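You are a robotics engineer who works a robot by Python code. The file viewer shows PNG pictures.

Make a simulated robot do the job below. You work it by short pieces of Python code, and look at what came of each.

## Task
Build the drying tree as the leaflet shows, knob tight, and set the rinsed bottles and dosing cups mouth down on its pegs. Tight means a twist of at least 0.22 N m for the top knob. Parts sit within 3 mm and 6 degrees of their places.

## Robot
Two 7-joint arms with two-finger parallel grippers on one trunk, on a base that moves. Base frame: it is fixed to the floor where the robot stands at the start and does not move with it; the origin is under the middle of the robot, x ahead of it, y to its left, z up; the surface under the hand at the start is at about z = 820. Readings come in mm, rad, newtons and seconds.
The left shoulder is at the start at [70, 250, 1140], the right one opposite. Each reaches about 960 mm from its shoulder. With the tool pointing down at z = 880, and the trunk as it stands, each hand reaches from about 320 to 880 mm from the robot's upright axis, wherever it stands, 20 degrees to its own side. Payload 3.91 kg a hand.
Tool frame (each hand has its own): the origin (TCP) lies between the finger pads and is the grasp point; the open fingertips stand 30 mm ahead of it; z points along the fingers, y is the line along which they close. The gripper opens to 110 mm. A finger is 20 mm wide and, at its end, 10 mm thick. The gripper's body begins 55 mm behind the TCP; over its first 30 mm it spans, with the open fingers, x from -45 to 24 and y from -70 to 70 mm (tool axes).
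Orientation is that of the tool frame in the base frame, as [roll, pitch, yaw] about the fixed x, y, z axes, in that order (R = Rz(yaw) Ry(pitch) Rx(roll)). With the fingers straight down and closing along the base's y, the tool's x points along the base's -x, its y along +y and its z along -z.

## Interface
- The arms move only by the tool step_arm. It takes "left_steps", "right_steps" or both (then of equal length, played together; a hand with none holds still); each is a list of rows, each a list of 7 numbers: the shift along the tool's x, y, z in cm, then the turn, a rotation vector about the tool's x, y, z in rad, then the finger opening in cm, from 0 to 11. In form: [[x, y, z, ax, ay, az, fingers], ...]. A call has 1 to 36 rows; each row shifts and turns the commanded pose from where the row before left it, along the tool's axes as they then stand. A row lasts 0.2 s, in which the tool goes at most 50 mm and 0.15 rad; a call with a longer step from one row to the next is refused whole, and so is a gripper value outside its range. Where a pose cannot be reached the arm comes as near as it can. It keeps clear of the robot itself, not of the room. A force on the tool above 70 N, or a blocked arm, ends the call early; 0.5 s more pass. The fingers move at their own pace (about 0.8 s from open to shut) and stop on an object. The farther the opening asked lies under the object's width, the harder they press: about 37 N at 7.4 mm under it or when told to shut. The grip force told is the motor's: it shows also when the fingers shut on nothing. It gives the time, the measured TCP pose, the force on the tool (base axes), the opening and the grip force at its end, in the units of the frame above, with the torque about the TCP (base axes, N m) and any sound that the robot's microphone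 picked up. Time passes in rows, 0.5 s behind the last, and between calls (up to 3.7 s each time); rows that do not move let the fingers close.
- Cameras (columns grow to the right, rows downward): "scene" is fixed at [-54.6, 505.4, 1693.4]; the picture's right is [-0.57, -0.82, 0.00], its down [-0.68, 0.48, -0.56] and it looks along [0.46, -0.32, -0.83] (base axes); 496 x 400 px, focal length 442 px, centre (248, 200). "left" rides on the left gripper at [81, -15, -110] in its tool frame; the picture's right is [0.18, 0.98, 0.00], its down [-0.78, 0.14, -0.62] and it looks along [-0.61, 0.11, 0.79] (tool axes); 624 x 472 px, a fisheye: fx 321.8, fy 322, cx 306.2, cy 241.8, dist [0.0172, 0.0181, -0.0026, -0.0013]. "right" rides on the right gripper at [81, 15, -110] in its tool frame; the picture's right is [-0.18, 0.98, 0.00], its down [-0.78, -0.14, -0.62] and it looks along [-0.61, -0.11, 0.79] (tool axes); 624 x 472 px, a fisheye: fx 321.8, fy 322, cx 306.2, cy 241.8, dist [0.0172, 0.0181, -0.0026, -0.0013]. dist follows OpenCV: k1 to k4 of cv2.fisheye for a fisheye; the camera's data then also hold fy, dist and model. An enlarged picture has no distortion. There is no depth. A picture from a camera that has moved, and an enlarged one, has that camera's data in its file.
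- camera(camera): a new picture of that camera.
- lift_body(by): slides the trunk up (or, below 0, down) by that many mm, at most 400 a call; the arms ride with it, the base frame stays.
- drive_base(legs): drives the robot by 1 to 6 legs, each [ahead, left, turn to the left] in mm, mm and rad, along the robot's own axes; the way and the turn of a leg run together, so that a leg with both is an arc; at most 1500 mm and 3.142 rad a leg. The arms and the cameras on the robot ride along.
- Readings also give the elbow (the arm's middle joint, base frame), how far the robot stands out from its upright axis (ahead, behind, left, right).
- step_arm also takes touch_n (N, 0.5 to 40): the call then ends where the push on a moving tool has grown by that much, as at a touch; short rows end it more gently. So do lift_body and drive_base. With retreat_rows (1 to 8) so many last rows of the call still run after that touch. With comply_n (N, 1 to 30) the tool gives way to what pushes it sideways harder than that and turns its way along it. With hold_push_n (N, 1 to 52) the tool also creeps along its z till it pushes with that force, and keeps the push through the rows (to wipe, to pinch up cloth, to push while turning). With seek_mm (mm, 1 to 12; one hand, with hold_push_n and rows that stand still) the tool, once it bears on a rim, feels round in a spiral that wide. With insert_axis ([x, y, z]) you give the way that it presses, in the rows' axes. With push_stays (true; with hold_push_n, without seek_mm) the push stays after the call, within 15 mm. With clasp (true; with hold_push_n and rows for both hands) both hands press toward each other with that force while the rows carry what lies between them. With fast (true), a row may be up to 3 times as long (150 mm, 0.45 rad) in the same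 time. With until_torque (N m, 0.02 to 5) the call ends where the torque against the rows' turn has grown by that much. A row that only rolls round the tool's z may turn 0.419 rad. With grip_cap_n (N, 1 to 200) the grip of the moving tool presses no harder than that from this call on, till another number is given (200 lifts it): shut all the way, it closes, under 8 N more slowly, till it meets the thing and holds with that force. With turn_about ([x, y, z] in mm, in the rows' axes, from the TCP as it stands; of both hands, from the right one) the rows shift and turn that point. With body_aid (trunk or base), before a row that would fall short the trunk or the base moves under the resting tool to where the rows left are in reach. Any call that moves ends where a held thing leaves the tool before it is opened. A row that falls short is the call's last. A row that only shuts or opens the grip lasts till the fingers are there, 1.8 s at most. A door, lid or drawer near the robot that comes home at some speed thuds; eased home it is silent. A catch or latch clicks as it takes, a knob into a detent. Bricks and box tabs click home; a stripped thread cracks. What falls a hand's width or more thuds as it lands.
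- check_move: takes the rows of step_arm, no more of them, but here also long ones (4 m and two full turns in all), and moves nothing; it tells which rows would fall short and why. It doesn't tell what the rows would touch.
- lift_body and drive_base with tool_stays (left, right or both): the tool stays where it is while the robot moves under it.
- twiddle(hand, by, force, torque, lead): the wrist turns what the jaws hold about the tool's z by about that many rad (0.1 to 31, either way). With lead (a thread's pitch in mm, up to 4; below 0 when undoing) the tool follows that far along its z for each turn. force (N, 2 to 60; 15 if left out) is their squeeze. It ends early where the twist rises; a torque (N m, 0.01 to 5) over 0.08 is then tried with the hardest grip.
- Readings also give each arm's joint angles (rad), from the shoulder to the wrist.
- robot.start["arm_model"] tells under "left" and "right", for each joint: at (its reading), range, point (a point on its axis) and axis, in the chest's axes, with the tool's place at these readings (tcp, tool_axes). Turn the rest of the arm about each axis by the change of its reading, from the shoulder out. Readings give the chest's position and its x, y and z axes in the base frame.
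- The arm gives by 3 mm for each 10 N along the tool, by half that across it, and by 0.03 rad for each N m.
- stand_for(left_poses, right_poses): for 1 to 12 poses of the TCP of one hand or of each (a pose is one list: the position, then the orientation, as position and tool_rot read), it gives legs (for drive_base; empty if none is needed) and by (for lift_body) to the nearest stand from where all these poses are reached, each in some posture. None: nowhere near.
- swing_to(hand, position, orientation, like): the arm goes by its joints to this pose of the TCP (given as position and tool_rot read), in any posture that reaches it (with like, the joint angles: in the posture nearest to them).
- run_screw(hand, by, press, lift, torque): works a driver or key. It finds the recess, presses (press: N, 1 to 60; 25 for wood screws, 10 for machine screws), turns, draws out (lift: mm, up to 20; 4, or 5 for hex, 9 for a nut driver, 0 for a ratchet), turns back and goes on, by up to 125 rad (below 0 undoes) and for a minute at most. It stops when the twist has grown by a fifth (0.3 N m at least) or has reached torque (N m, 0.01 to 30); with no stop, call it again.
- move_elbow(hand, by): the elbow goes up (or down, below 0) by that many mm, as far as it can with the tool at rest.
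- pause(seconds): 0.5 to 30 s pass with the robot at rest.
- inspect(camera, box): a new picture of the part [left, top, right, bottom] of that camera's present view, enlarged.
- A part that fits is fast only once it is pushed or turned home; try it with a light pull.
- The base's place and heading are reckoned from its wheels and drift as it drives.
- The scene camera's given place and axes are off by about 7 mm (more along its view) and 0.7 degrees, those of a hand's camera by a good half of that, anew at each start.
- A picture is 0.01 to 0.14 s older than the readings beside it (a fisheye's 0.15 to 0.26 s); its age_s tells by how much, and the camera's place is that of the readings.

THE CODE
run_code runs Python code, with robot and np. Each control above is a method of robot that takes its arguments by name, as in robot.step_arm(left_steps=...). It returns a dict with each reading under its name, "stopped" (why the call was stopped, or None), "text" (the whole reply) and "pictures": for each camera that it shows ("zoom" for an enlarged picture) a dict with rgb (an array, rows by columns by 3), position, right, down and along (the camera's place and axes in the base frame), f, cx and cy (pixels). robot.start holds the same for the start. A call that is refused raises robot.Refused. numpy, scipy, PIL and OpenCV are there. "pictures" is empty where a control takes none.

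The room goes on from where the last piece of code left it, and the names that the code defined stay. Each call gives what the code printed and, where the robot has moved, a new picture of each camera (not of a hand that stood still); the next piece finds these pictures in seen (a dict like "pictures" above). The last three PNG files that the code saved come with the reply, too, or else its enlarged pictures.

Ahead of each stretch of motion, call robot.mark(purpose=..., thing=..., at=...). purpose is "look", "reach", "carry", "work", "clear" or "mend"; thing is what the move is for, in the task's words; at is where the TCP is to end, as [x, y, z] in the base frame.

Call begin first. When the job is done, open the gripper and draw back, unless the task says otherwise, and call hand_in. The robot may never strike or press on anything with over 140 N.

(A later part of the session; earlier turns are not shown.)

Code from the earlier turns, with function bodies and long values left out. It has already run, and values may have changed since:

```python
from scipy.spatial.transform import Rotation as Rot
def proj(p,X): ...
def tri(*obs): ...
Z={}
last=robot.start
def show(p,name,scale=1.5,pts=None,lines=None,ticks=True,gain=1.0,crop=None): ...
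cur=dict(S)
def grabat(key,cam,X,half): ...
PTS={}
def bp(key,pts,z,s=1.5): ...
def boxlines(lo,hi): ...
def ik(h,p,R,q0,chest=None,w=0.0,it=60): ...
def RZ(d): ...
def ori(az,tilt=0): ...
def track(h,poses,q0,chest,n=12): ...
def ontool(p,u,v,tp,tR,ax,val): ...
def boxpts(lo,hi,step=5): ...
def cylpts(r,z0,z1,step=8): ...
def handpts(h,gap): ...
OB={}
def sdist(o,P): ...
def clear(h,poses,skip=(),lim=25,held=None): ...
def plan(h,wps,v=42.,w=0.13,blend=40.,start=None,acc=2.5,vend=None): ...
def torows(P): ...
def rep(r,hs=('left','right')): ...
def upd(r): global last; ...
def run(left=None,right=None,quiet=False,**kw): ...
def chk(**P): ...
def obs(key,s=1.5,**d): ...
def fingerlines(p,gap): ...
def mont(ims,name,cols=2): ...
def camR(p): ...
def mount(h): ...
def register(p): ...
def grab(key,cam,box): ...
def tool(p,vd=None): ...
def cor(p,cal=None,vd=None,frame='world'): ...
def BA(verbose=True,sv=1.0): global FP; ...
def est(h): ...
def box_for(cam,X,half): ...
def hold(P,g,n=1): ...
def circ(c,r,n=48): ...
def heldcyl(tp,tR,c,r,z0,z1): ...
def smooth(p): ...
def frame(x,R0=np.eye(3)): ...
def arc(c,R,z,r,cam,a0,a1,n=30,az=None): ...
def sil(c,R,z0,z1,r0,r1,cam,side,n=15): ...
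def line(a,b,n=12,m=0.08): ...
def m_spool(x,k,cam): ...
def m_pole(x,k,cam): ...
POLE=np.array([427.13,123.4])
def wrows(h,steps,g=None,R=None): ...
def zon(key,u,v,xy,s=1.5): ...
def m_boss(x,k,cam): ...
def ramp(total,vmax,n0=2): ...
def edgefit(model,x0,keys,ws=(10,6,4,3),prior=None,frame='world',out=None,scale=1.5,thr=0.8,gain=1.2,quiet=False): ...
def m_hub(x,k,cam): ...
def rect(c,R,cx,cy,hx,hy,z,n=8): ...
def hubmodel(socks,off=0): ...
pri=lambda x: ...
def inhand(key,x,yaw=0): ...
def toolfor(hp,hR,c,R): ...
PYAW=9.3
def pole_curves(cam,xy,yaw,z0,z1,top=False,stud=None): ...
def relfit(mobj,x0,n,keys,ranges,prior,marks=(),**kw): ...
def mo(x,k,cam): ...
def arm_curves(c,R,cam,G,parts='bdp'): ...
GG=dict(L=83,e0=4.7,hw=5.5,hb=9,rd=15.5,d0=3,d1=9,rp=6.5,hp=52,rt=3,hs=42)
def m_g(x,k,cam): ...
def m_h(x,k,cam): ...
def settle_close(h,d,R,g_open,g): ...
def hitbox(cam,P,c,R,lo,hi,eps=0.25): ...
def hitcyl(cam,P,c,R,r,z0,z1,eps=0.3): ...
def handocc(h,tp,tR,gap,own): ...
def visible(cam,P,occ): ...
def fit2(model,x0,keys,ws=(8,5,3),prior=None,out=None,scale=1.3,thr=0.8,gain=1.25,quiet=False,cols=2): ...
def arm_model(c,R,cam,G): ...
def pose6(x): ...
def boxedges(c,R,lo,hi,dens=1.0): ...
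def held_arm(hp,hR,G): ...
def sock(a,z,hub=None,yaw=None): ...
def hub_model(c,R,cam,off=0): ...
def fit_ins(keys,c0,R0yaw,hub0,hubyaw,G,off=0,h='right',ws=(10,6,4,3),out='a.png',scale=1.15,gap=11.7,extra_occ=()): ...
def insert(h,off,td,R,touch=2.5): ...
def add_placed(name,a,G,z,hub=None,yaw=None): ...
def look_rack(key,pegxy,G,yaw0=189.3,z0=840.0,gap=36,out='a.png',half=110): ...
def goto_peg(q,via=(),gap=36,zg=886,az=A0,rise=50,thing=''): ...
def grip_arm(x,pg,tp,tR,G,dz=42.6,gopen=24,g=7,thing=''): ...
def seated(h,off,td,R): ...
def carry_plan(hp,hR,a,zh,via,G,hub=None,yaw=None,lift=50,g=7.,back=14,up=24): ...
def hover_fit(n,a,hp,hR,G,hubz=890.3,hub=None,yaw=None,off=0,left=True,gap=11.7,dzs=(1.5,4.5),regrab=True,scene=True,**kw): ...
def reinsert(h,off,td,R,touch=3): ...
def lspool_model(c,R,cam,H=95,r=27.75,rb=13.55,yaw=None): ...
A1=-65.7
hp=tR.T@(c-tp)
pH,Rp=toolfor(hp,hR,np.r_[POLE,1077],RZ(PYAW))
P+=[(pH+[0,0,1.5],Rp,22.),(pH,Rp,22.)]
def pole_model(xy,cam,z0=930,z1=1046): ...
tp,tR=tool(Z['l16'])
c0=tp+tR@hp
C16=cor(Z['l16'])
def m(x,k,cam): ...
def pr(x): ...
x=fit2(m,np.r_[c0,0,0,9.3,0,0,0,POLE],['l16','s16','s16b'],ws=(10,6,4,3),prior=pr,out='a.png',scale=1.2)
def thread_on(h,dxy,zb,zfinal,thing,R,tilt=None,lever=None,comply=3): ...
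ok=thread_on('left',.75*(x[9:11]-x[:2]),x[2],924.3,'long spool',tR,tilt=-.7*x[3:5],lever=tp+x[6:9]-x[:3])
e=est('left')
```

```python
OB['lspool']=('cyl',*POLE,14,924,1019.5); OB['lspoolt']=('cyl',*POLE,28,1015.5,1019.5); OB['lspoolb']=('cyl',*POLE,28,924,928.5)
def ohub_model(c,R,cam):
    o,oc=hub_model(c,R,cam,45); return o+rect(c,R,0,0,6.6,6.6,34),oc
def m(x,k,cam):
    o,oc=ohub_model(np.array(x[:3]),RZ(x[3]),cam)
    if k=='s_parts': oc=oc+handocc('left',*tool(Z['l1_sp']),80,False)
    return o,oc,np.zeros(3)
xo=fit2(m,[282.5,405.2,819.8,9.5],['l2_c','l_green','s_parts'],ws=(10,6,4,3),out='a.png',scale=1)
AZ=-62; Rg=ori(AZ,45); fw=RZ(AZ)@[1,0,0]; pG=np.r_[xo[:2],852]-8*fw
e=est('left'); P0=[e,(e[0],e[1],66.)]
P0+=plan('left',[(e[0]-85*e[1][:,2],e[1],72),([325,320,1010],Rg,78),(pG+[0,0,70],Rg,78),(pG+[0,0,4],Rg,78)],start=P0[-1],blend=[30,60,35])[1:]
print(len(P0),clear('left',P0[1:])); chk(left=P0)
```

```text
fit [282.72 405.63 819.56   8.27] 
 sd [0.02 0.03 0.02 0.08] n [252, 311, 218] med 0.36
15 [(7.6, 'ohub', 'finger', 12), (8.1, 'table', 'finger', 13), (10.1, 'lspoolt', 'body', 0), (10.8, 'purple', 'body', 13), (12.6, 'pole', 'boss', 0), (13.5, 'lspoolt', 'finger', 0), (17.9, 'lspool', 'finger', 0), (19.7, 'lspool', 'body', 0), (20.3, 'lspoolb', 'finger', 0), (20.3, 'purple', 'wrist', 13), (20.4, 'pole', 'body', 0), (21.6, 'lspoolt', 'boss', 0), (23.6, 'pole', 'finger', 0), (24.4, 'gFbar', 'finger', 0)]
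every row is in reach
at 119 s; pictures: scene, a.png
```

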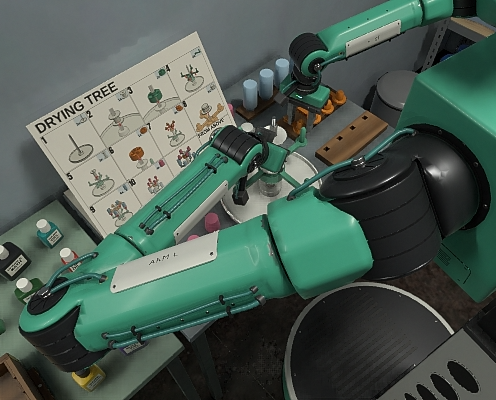

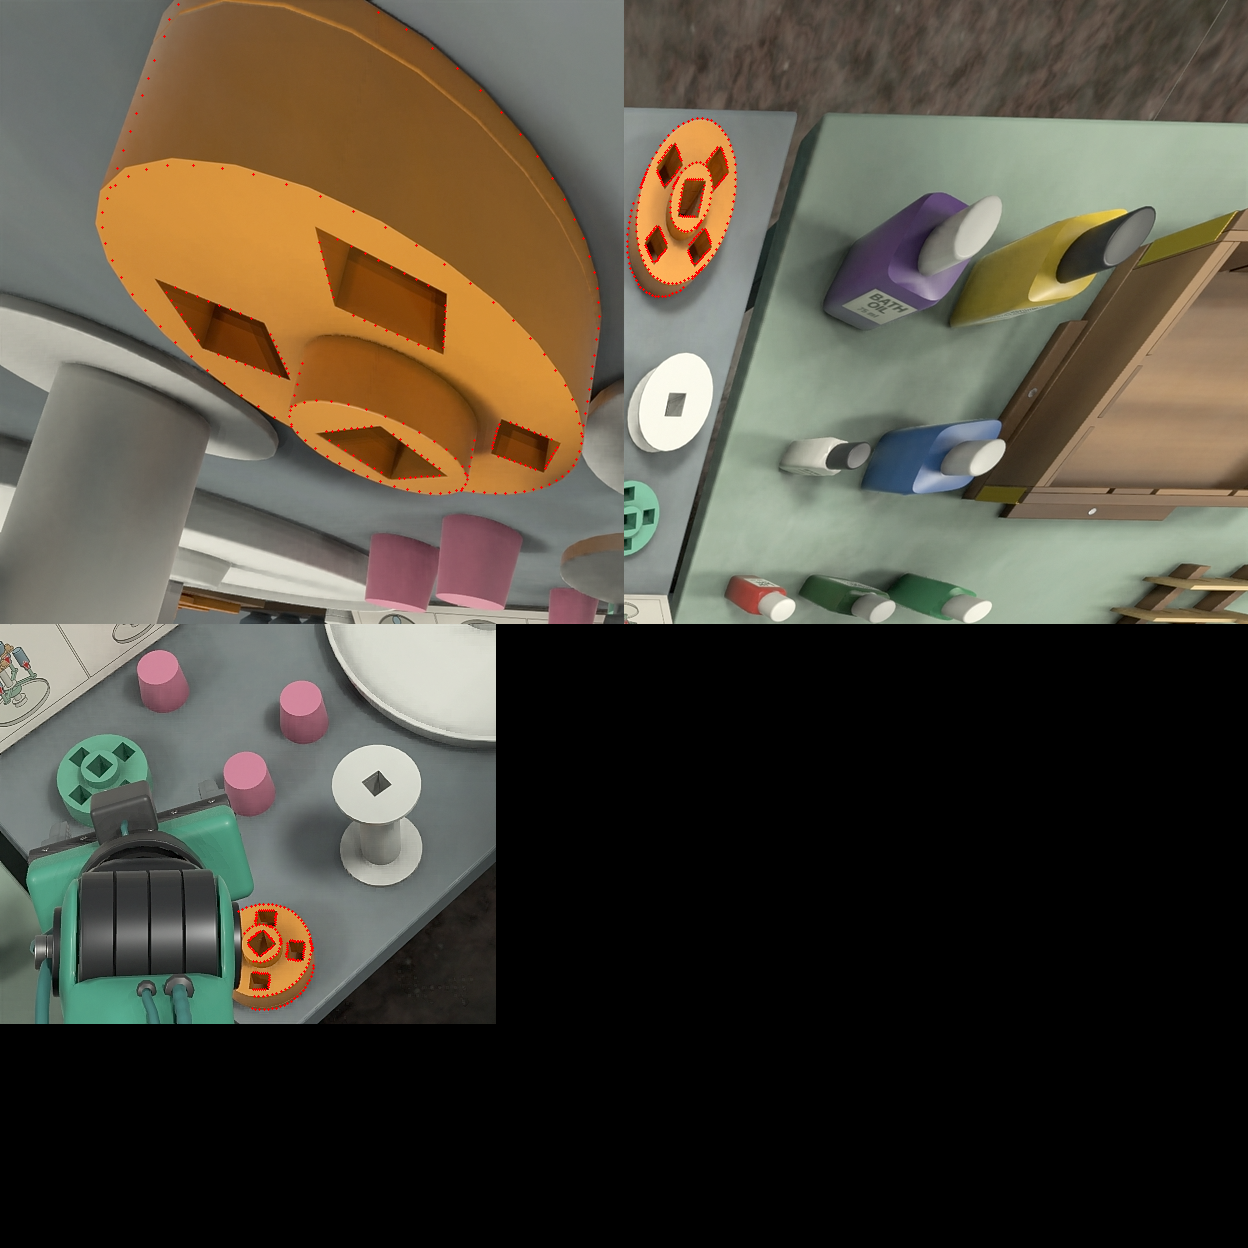

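```python
X,e_=tri((cor(Z['l_green']),530/1.5,343/1.5),(cor(cur['scene']),125.5,331)); print('cap top',X,e_)
for z in (835,): print(bp('l_green',[(300,462),(365,494),(342,370)],z))
for z in (885,895): print(bp('l_green',[(400,412),(460,458),(465,289),(525,310)],z))
```

```text
cap top [281.283 557.931 899.66 ] [1.15, 1.15]
[[301.106 528.503 835.   ]
 [304.596 568.371 835.   ]
 [273.35  527.945 835.   ]]
[[298.7   533.402 885.   ]
 [304.801 568.946 885.   ]
 [269.18  533.465 885.   ]
 [269.037 560.369 885.   ]]
[[302.626 527.227 895.   ]
 [308.547 561.723 895.   ]
 [273.976 527.288 895.   ]
 [273.837 553.399 895.   ]]
at 119 s; pictures: none, as the robot has not moved
```

```python
robot.mark(purpose='reach',thing='orange hub',at=pG.tolist())
r=run(left=P0)
e=est('left'); print(e[0],pG); grab('l18','left',[205,105,415,315]); tp,tR=tool(Z['l18'])
def m(x,k,cam):
    o,oc=ohub_model(np.array(x[:3]),RZ(x[3]),cam); return o,oc+handocc('left',tp,tR,78,True),np.zeros(3)
res_=[]
for dz in(-2,0,2):
    x=fit2(m,xo+[0,0,dz,0],['l18'],ws=(12,7,4),prior=lambda x:np.r_[(x[:3]-xo[:3])/2,(x[3]-8.3)/.5],quiet=True); res_.append((fit2.med,x))
x=fit2(m,min(res_,key=lambda t:t[0])[1],['l18'],ws=(5,3),prior=lambda x:np.r_[(x[:3]-xo[:3])/2,(x[3]-8.3)/.5],out='a.png')
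d=np.r_[x[:2],x[2]+33]-8*fw-tp; print(d)
```

```text
t 122.1 stopped: None
  left [276.9, 412.3, 856.4] [-3.138, 0.785, 2.06] F [0.0, -0.3, 0.6] T [-0.05, -0.01, -0.01] gap 77.8 grip 0.1 
    q [1.196, 1.716, -2.243, 2.065, 2.716, -0.316, -2.107] elb [27.4, 645.4, 1289.8]
  | left joints allow a turn about the tool's z of: [1.222, -5.236]
[277.476 413.786 856.948] [278.96  412.689 852.   ]
fit [282.81 407.21 819.67   7.93] 
 sd [0.06 0.08 0.03 0.17] n [272] med 0.34
[ 1.581  0.486 -4.281]
at 122 s; pictures: scene, left, a.png
```

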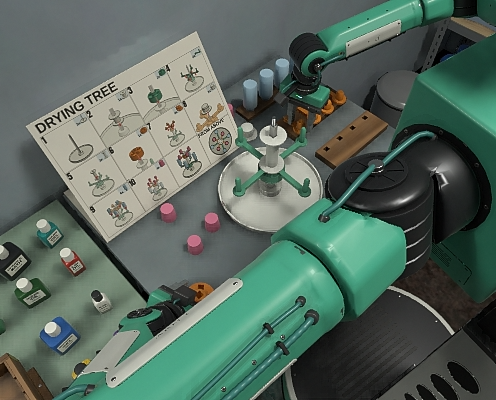

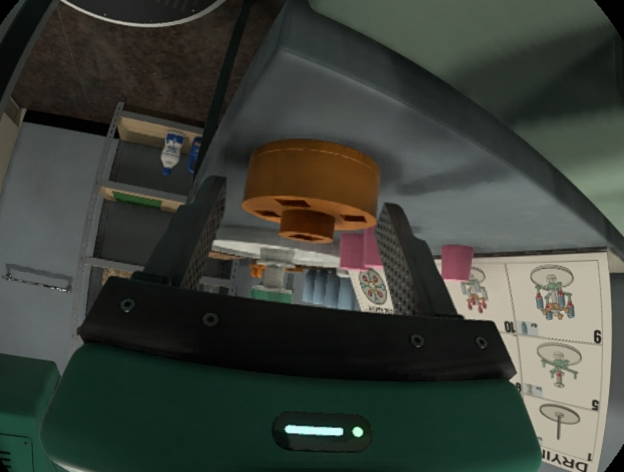

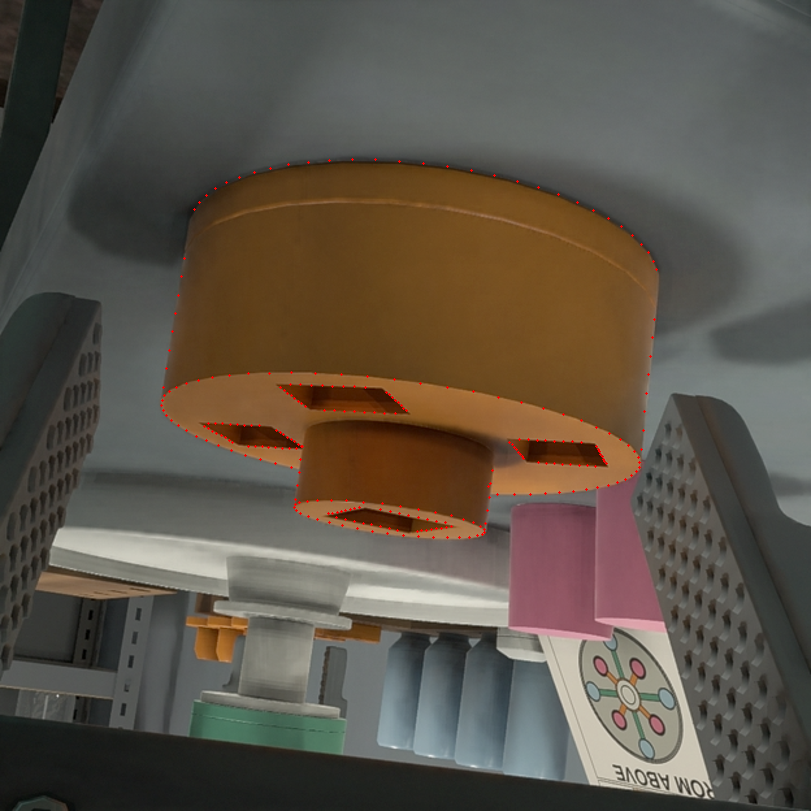

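```python
robot.mark(purpose='reach',thing='orange hub',at=(tp+d).tolist())
r=settle_close('left',d*[.8,.8,1],tR,68,56.5)
e=est('left'); grab('l19','left',[205,105,415,315]); tp1,tR=tool(Z['l19']); x0=x.copy(); x0[:3]=tp1+(x[:3]-tp-d); tp=tp1
def m(x,k,cam):
    o,oc=ohub_model(np.array(x[:3]),RZ(x[3]),cam); return o,oc+handocc('left',tp,tR,61,True),np.zeros(3)
res_=[]
for dz in(0,2):
    x=fit2(m,x0+[0,0,dz,0],['l19'],ws=(12,7,4),prior=lambda x:np.r_[(x[:3]-x0[:3])/2,(x[3]-8.1)/1.5],quiet=True); res_.append((fit2.med,x))
x=fit2(m,min(res_,key=lambda t:t[0])[1],['l19'],ws=(5,3),prior=lambda x:np.r_[(x[:3]-x0[:3])/2,(x[3]-8.1)/1.5],out='b.png',scale=1)
hp=tR.T@(x[:3]-tp); hR=tR.T@RZ(x[3]); print(hp)
pH,Rp=toolfor(hp,hR,np.r_[POLE,1077],RZ(PYAW)); o_=tp-x[:3]
for k in('ohub','ohubb'): OB.pop(k)
P=plan('left',[(tp+[4,-4,60],tR,56.5),(np.array([372,300,1005])+o_,Rp,56.5),(np.array([420,165,1108])+o_,Rp,56.5),(pH+[0,0,20],Rp,56.5),(pH+[0,0,4],Rp,56.5)],start=(tp,tR,56.5),blend=[30,60,30,10])
P+=[(pH+[0,0,1.5],Rp,56.5),(pH,Rp,56.5)]
c=clear('left',P[1:],held=cylpts(31,0,24,6)@hR.T+hp); print(len(P),c); 
t=robot.check_move(left_steps=[[float(v) for v in row] for row in torows(P)])['text']; print(t)
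if 59<r['left_finger_gap']<63 and fit2.med<.7 and c[0][0]>4 and t.startswith('every'):
    robot.mark(purpose='carry',thing='orange hub',at=(pH-[0,0,57]).tolist())
    r=run(left=P)
    e=est('left'); print(e[0],pH)
    grab('l20','left',[205,50,415,270]); grabat('s20','scene',np.r_[POLE,1075],32)
    tp,tR=tool(Z['l20']); c0=tp+tR@hp; C_=cor(Z['l20'])
    def m(x,k,cam):
        d=x[6:9] if k[0]=='l' else np.zeros(3); c,R=pose6(x); o,oc=ohub_model(c,R,cam+d); o2,oc2=pole_model(x[9:11],cam+d,1022)
        c3=np.r_[x[11:13],924.5]; o3,oc3=lspool_model(c3,RZ(PYAW),cam+d)
        return o+o2+o3[2:6],oc+oc2+oc3+handocc('left',tp+x[6:9],tR,61,k[0]=='l'),d
    x=fit2(m,np.r_[c0,0,0,9.3,0,0,0,POLE,POLE],['l20','s20'],ws=(12,8,5,3),prior=lambda x:np.r_[x[3:5]/1,x[6:9]/1.5,(x[9:11]-POLE)/.3,(x[11:13]-POLE)/.5],out='a.png',scale=1.2)
    print(c0,x[9:11]-x[:2])
```

```text
t 123.5 stopped: None
  left [278.2, 412.2, 853.3] [-3.134, 0.786, 2.062] F [0.4, -0.5, 3.3] T [-0.06, -0.01, -0.02] gap 60.9 grip 21.6 
    q [1.21, 1.705, -2.262, 2.054, 2.74, -0.314, -2.128] elb [30.6, 649.8, 1286.2]
  | left_mean force: [0.12, 0.12, 0.57]
  | right_mean force: [0.1, 0.14, -0.08]
  | left joints allow a turn about the tool's z of: [1.047, -5.236]
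fit [282.34 405.05 820.06   7.93] 
 sd [0.07 0.1  0.03 0.2 ] n [265] med 0.38
[16.944  0.037 29.326]
17 [(8.6, 'table', 'held', 0), (11.8, 'purple', 'body', 0), (12.9, 'table', 'finger', 0), (23.0, 'pole', 'finger', 15), (23.0, 'purple', 'wrist', 0), (23.4, 'pole', 'held', 15)]
every row is in reach
t 126.9 stopped: None
  left [424.1, 129.8, 1109.8] [-3.132, 0.782, 2.088] F [0.7, -0.1, 0.1] T [-0.02, 0.01, -0.01] gap 60.9 grip 21.0 
    q [1.052, 1.096, -1.147, 2.485, 1.171, -0.969, 0.319] elb [247.0, 599.8, 1195.5]
  | left joints allow a turn about the tool's z of: [3.491, -2.793]
[ 423.846  130.423 1109.484] [ 422.942  131.067 1109.723]
fit [ 426.75  122.72 1077.72   -0.02    0.03    9.24   -1.13   -0.15    0.94  426.94  123.44  426.19  123.93] 
 sd [0.15 0.2  0.17 0.06 0.07 0.23 0.14 0.18 0.17 0.17 0.16 0.08 0.09] n [377, 104] med 0.32
[ 427.913  122.765 1076.743] [0.19  0.718]
at 127 s; pictures: scene, left, b.png, a.png
```

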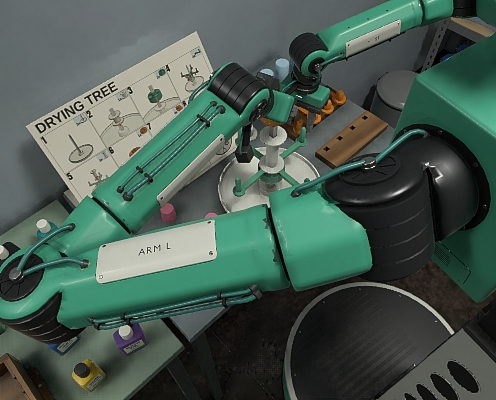

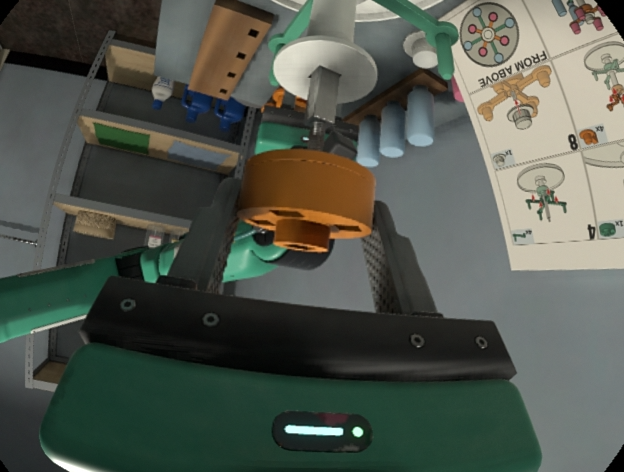

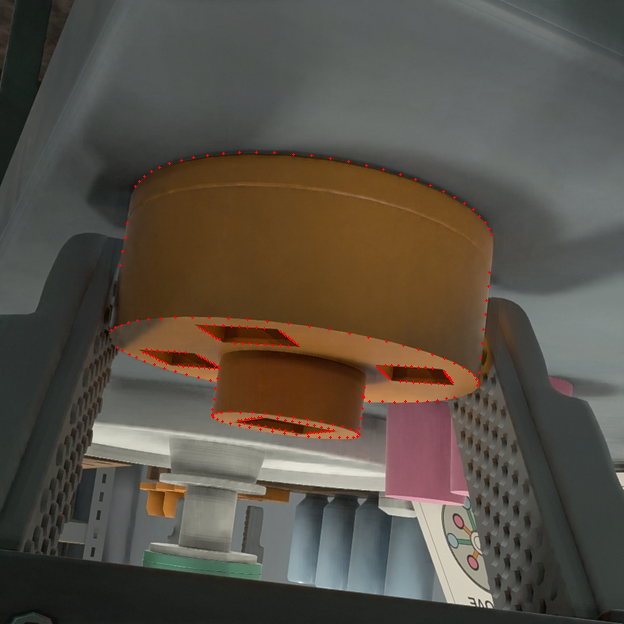

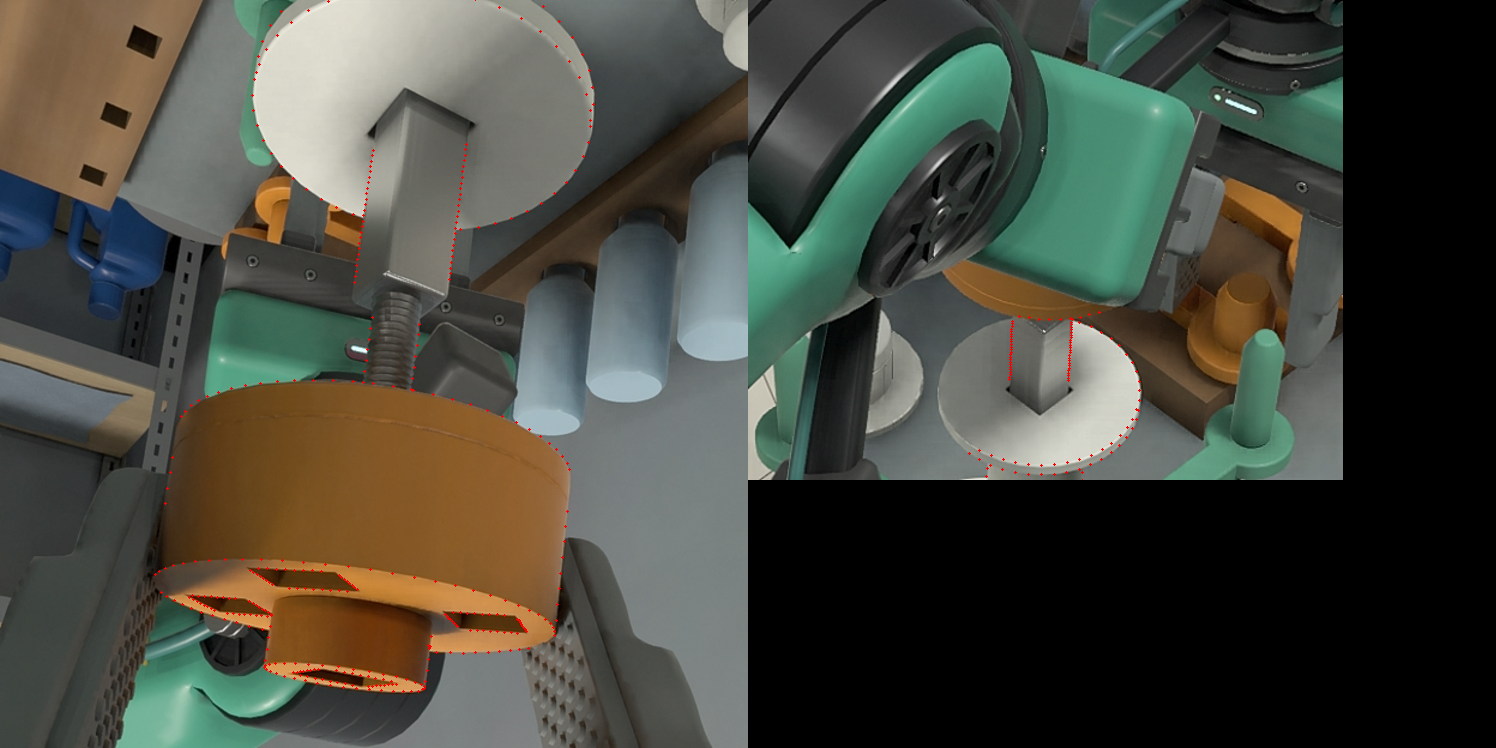

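```python
ok=thread_on('left',.8*(x[9:11]-x[:2]),x[2],1019.5,'orange hub',tR)
e=est('left'); print(ok,e[0],e[0]+e[1]@hp)
show(grab('l21','left',[205,50,415,270]),'a.png',gain=1.2)
# meanwhile: the orange arm's shape from pictures already taken
GO=dict(GG,L=47,rd=18.5,rp=10.3,hp=32,rt=7.3,hs=23); GK=['L','rd','rp','hp','rt','d0']
tpr,tRr=tool(Z['r14'])
def m(x,k,cam):
    G=dict(GO); G.update(zip(GK,x[7:])); d=x[4:7] if k=='r14' else np.zeros(3); c,R=pose6([*x[:3],0,0,x[3]]); o,oc=arm_model(c,R,cam+d,G)
    oc+=[('b',c,R,[-60,-60,-40],[G['L'],60,-.3])]
    if k in('r14','s14'): oc+=handocc('right',tpr+x[4:7],tRr,41.2,k=='r14')
    return o,oc,d
c0=np.r_[PTS['P1'][:2],839.8]+RZ(9.3)@[51,0,0]
xo1=fit2(m,np.r_[c0,189.3,0,0,0,51,18.5,10.3,32,7.3,3.6],['r14','s_racks','r_racks','l_racks'],ws=(12,8,5,3),prior=lambda x:np.r_[x[4:7]/1.5,(x[2]-839.8)/.5],out='b.png',scale=1.1)
```

```text
t 129.8 stopped: None
  left [423.5, 131.1, 1069.2] [-3.13, 0.782, 2.089] F [-1.6, 0.5, -0.5] T [0.05, 0.08, 0.0] gap 60.9 grip 21.1 
    q [0.96, 1.096, -1.19, 2.461, 1.063, -0.908, 0.3] elb [238.5, 597.3, 1174.1]
  | left joints allow a turn about the tool's z of: [3.491, -3.491]
t 131.1 stopped: None
  left [423.7, 129.7, 1055.2] [-3.132, 0.782, 2.088] F [-1.8, -0.7, -0.3] T [-0.02, 0.03, -0.03] gap 60.9 grip 20.6 
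    q [0.927, 1.094, -1.206, 2.449, 1.021, -0.885, 0.293] elb [231.2, 597.9, 1171.2]
  | left joints allow a turn about the tool's z of: [4.189, -3.491]
t 132.5 stopped: stopped in row 5 (left hand): the force on the tool changed by as much as was asked; the commanded pose now lies on the row's line, as far along as the tool got
  left [423.8, 131.2, 1052.3] [-3.132, 0.783, 2.085] F [-2.3, -1.5, -0.2] T [-0.03, -0.03, -0.01] gap 60.9 grip 21.8 
    q [0.92, 1.094, -1.21, 2.447, 1.012, -0.88, 0.291] elb [233.4, 596.9, 1167.2]
  | left joints allow a turn about the tool's z of: [4.189, -3.491]
  | stopped in row 5 (left hand): the force on the tool changed by as much as was asked; the commanded pose now lies on the row's line, as far along as the tool got
True [ 424.121  131.798 1052.346] [ 428.202  124.113 1019.614]
fit [578.91 -38.72 839.89 189.46   1.72  -0.81   0.24  50.09  18.82  10.5   31.71   7.5    3.71] 
 sd [0.09 0.06 0.08 0.08 0.07 0.14 0.27 0.1  0.05 0.05 0.12 0.04 0.17] n [134, 186, 226, 182] med 0.25
at 133 s; pictures: scene, left, a.png, b.png
```

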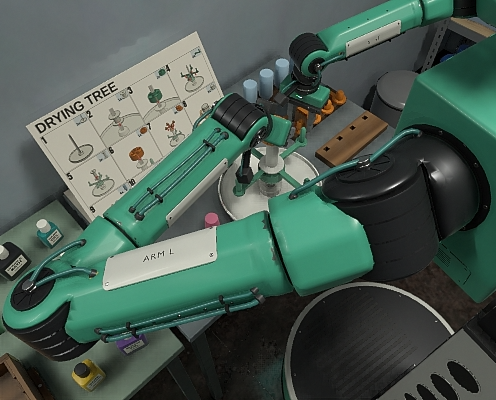

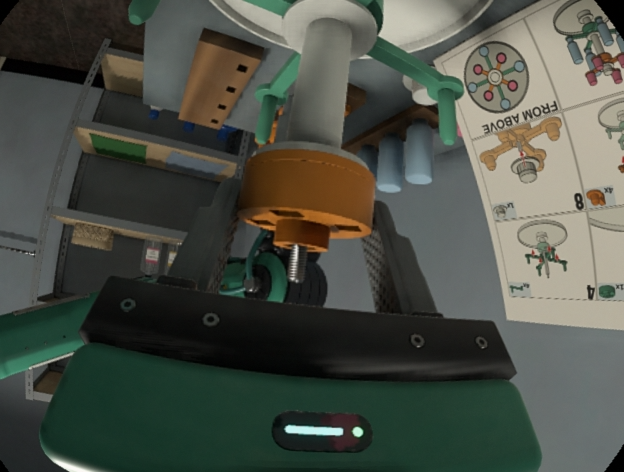

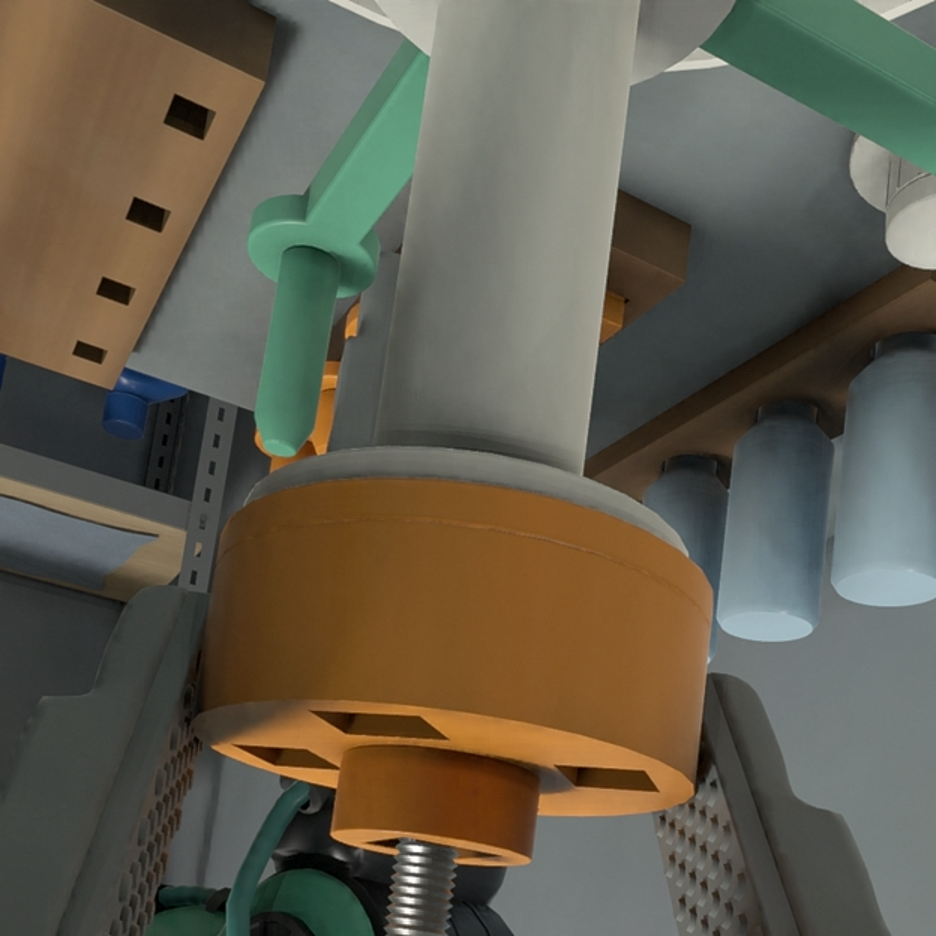

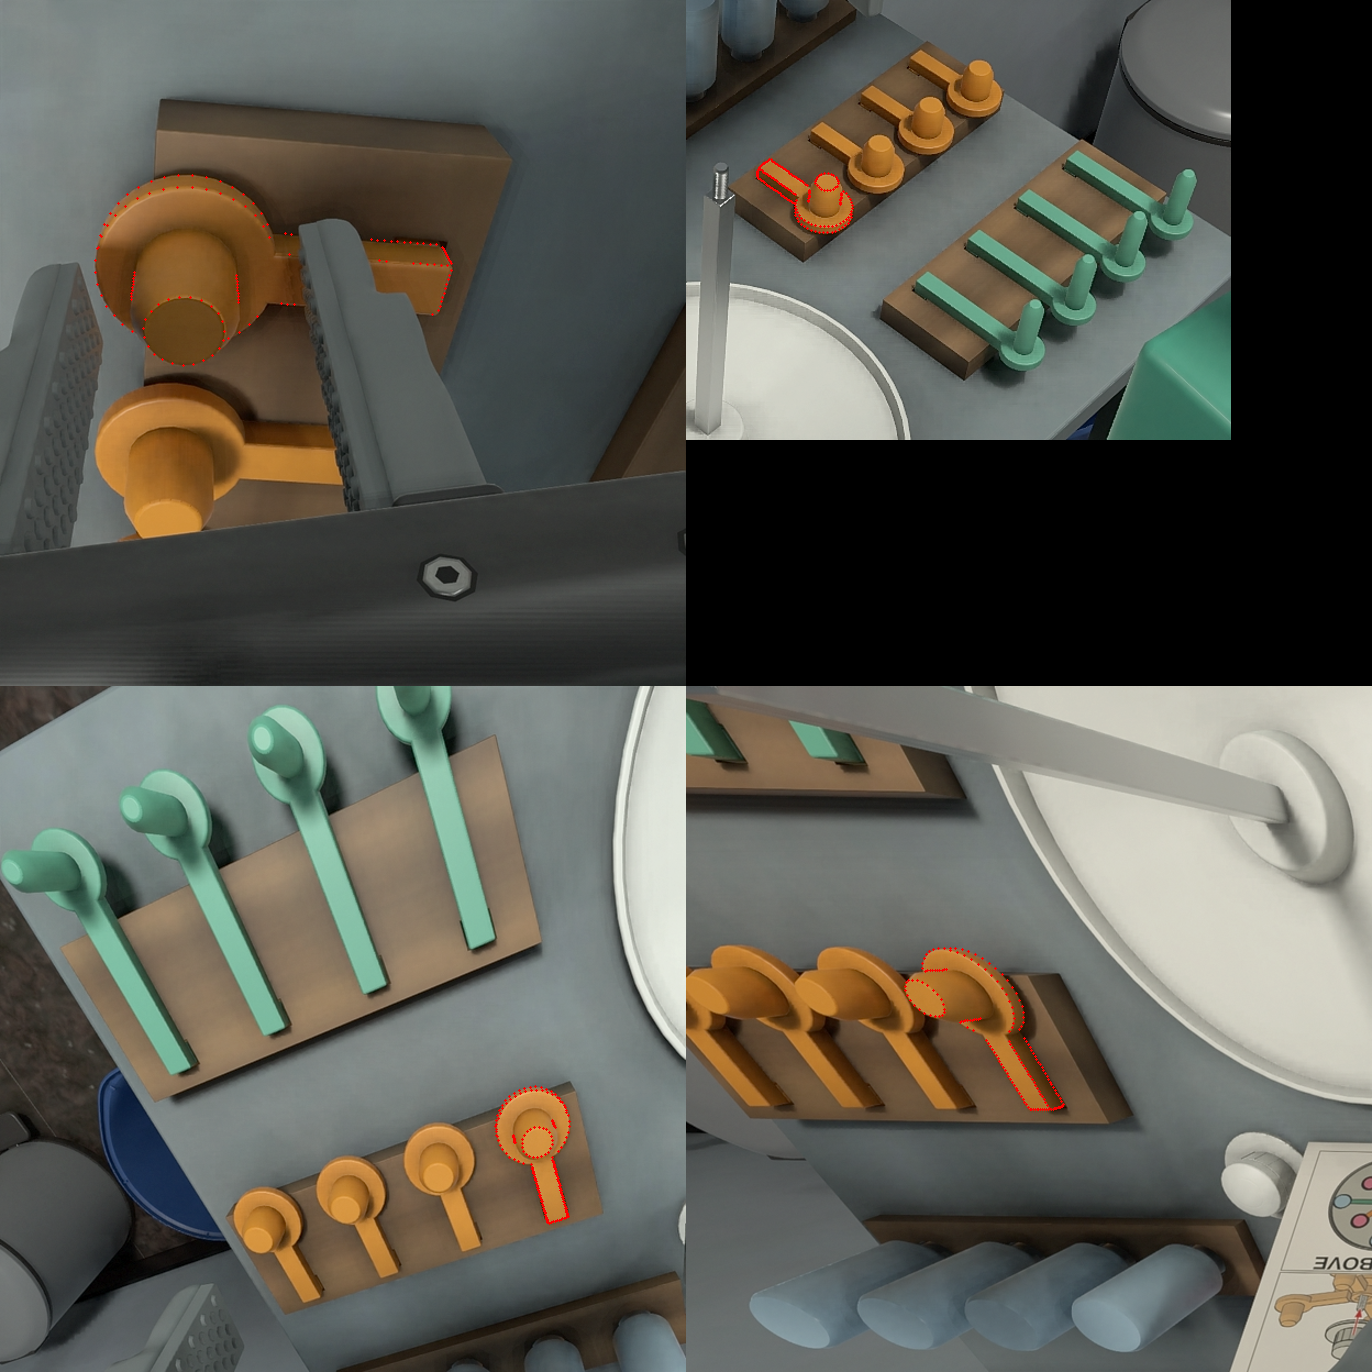

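```python
GO.update(L=50.1,rd=18.8,rp=10.5,hp=31.7,rt=7.5,d0=3.7,hs=23)
OB['ohub']=('cyl',*POLE,31,1019.5,1043.5); OB['ohubb']=('cyl',*POLE,12.5,1019.5,1053.5)
e=est('left'); PL=[e,(e[0],e[1],76.)]
PL+=plan('left',[(e[0]+RZ(-61)@[-55,0,18],e[1],76),([345,320,1045],ori(-68,45),70)],start=PL[-1],blend=30)[1:]
print(clear('left',PL[1:],lim=15)); chk(left=PL)
tp=tpr+xo1[4:7]; tR=tRr; xr=xo1[:4]; pg=xr[:3]+RZ(xr[3])@[GO['L'],0,0]; d=pg+[0,0,42.5]-tp; print(d)
rows=wrows('right',[d*.6],g=37,R=tR)+wrows('right',[d*.4],g=32,R=tR)+[[0,0,0,0,0,0,3.2]]*2+[[0,0,0,0,0,0,1.45]]
robot.mark(purpose='clear',thing='orange hub',at=[345,320,1045])
r=run(left=PL,right=[[0,0,0,0,0,0,4.2]]*2+rows)
hp=tR.T@(xr[:3]-(tp+d)); hR=tR.T@RZ(xr[3])
est('left'); est('right')
grabat('s22','scene',np.r_[POLE,1043],20); grabat('l22','left',np.r_[POLE,1043],42)
def m(x,k,cam):
    d=x[4:7] if k[0]=='l' else np.zeros(3); o,oc=ohub_model(np.array(x[:3]),RZ(x[3]),cam+d); return o,oc+pole_model(POLE,cam)[1],d
xo=fit2(m,np.r_[POLE,1019.5,9.3,0,0,0],['s22','l22'],ws=(10,6,4,3),prior=lambda x:np.r_[x[4:7]/1.5,(x[2]-1019.5)/.2],out='a.png')
def fit_held(key,hp,hR,G,gap,out='b.png'):
    e=est('right'); c0=e[0]+e[1]@hp; Rw=e[1]@hR; y0=np.degrees(np.arctan2(Rw[1,0],Rw[0,0]))
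    grabat(key,'right',c0+Rw@[G['L']*.55,0,12],100); tp,tR=tool(Z[key])
    def m(x,k,cam):
        c,R=pose6([*x[:3],0,0,x[3]]); o,oc=arm_model(c,R,cam,G)
        return o,oc+handocc('right',tp,tR,gap,True)+[('b',c,R,[-60,-60,-40],[G['L'],60,-.3])],np.zeros(3)
    x=fit2(m,np.r_[c0,y0],[key],ws=(14,9,5,3),prior=lambda x:np.r_[(x[:3]-c0)/2,(x[3]-y0)/1.5],out=out,scale=1)
    h2=tR.T@(x[:3]-tp); print('in hand',hp.round(1),'->',h2.round(1)); return h2,tR.T@RZ(x[3])
hp,hR=fit_held('r22',hp,hR,GO,20.5)
```

```text
[(5.6, 'ohub', 'finger', 0), (10.3, 'lspoolt', 'finger', 0)]
every row is in reach
[-1.788 -1.315 -4.424]
t 135.0 stopped: None
  left [344.2, 318.8, 1044.6] [3.137, 0.786, 1.958] F [-0.3, -0.7, 0.3] T [-0.02, 0.0, 0.03] gap 70.3 grip 0.1 
    q [0.82, 1.798, -1.302, 2.424, 2.0, -0.529, -0.972] elb [20.3, 641.1, 1336.9]
  right [527.7, -45.3, 881.0] [-3.136, -0.002, 1.994] F [0.2, 0.9, 0.8] T [0.05, -0.04, 0.04] gap 19.4 grip 21.6 
    q [1.227, 0.415, -1.688, 1.689, -1.918, 1.361, -0.667] elb [421.8, -394.3, 1155.3]
  | left joints allow a turn about the tool's z of: [2.094, -4.712]
  | right joints allow a turn about the tool's z of: [4.189, -2.269]
fit [ 427.31  123.34 1019.51    9.29   -0.02   -1.3    -0.05] 
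 sd [0.14 0.11 0.18 0.1  0.2  0.31 0.18] n [288, 263] med 0.5
fit [ 577.66  -38.96  839.85 -170.67] 
 sd [0.05 0.09 0.14 0.08] n [138] med 0.69
in hand [-12.9  48.5  42.4] -> [-13.8  48.7  41.4]
at 135 s; pictures: scene, right, left, a.png, b.png
```

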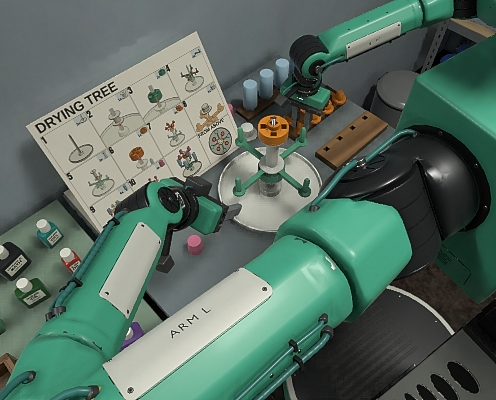

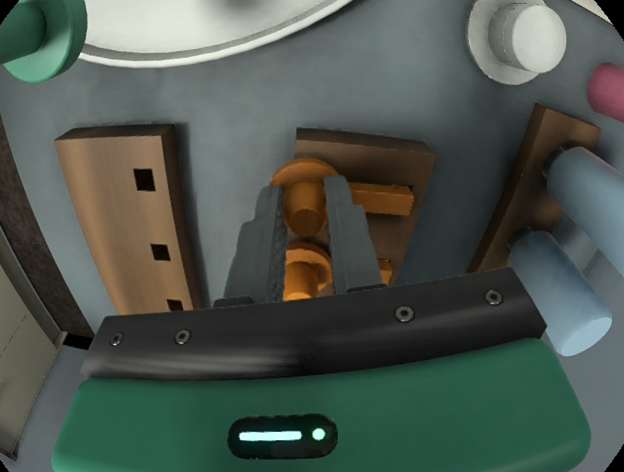

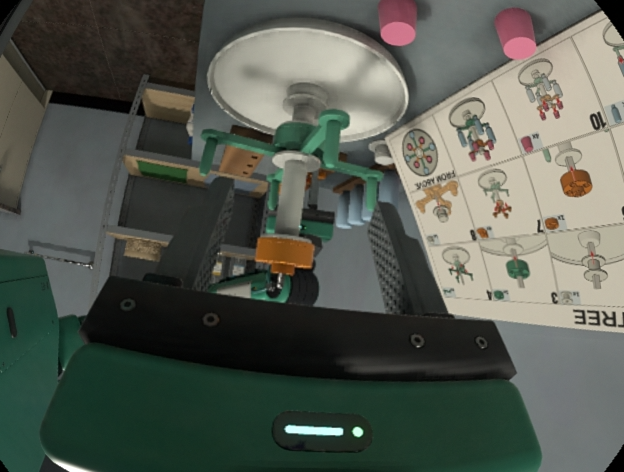

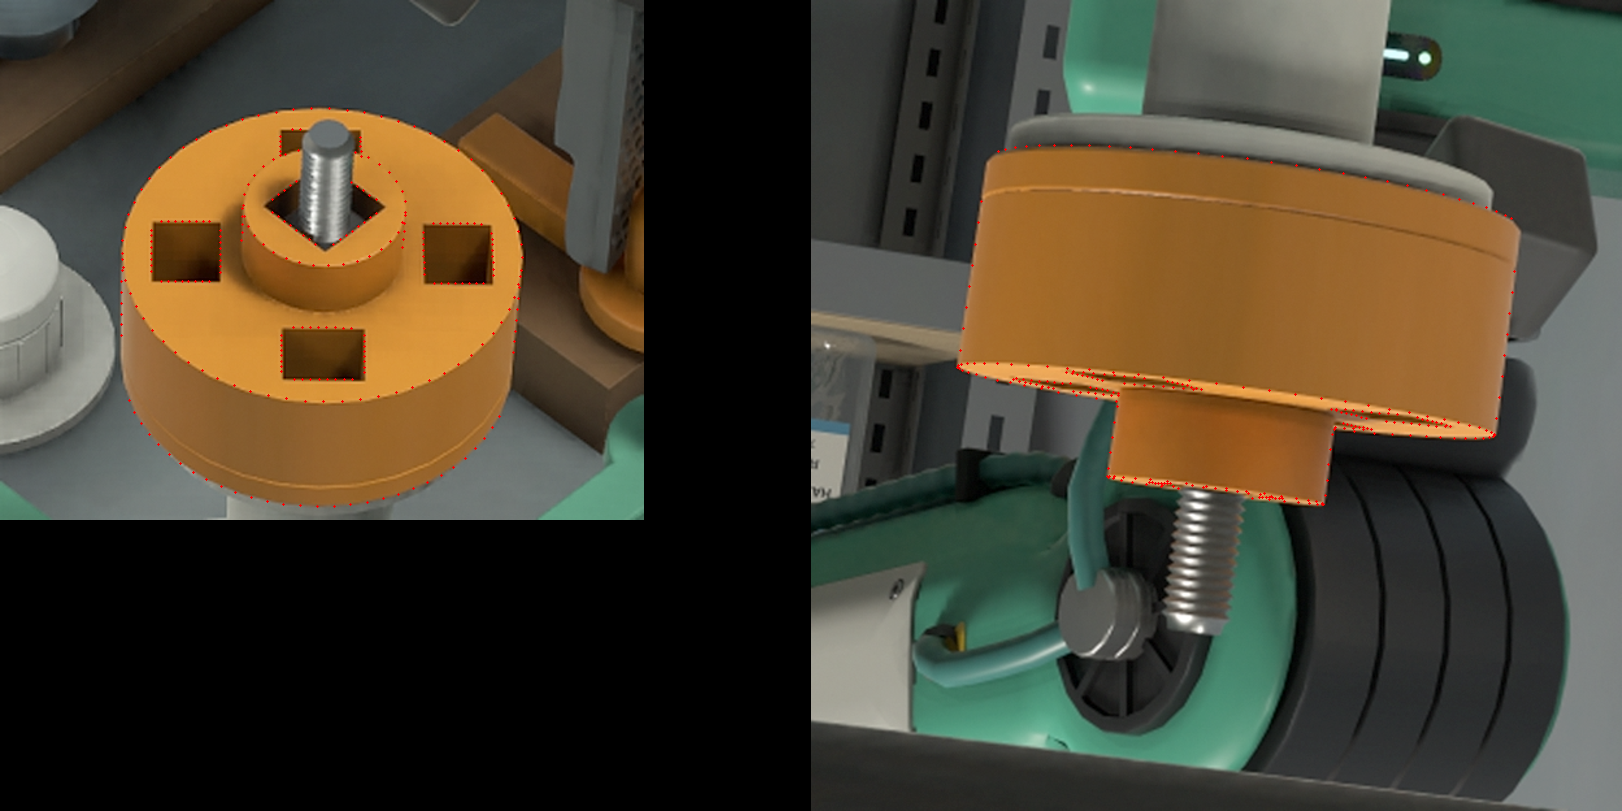

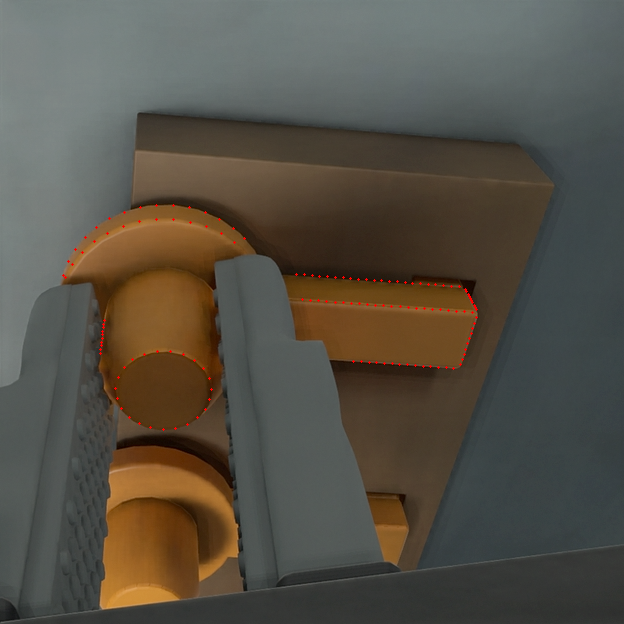

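```python
OH=np.array([427.3,123.35]); OY=54.3
for k in('P1','Pd1'): OB.pop(k)
P,c=carry_plan(hp,hR,90,1066,[([450,-5,1110],A1-10),([385,100,1150],-100)],GO,hub=OH,yaw=OY,lift=70,back=3,up=22)
if c[0][0]>2.5:
    robot.mark(purpose='carry',thing='orange arm 1',at=(P[-1][0]-[0,0,23]).tolist())
    r=run(right=P)
    x,off,tR=hover_fit('23',90,hp,hR,GO,hubz=1019.5,hub=OH,yaw=OY,off=45,gap=20,left=42,dzs=(-2,1,4))
```

```text
18 [(3.5, 'ohubb', 'held', 15), (4.2, 'orack', 'held', 0), (5.3, 'ohub', 'held', 15), (7.5, 'pole', 'held', 12)]
every row is in reach
t 138.9 stopped: None
  right [369.4, 165.0, 1107.9] [-3.137, -0.002, 1.213] F [-0.4, -0.1, 0.7] T [-0.01, 0.0, -0.02] gap 19.2 grip 36.7 
    q [1.524, -0.087, -1.496, 1.812, -1.597, 1.651, 0.688] elb [466.9, -195.2, 1266.1]
  | right joints allow a turn about the tool's z of: [2.269, -3.665]
fit [ 409.82  134.34 1066.41   -0.32    0.1   144.8   427.31  123.31 1019.52    9.41    0.24   -0.65   -1.02   -0.51    0.07   -0.67] 
 sd [0.14 0.11 0.18 0.08 0.07 0.07 0.14 0.11 0.18 0.07 0.14 0.12 0.2  0.19 0.29 0.18] n [370, 127, 376] med 0.46
offset [ 0.445  1.289 -5.842] yaw err -0.3826133432680763 z vs guess -0.7750872736116889
at 139 s; pictures: scene, right, a.png
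```

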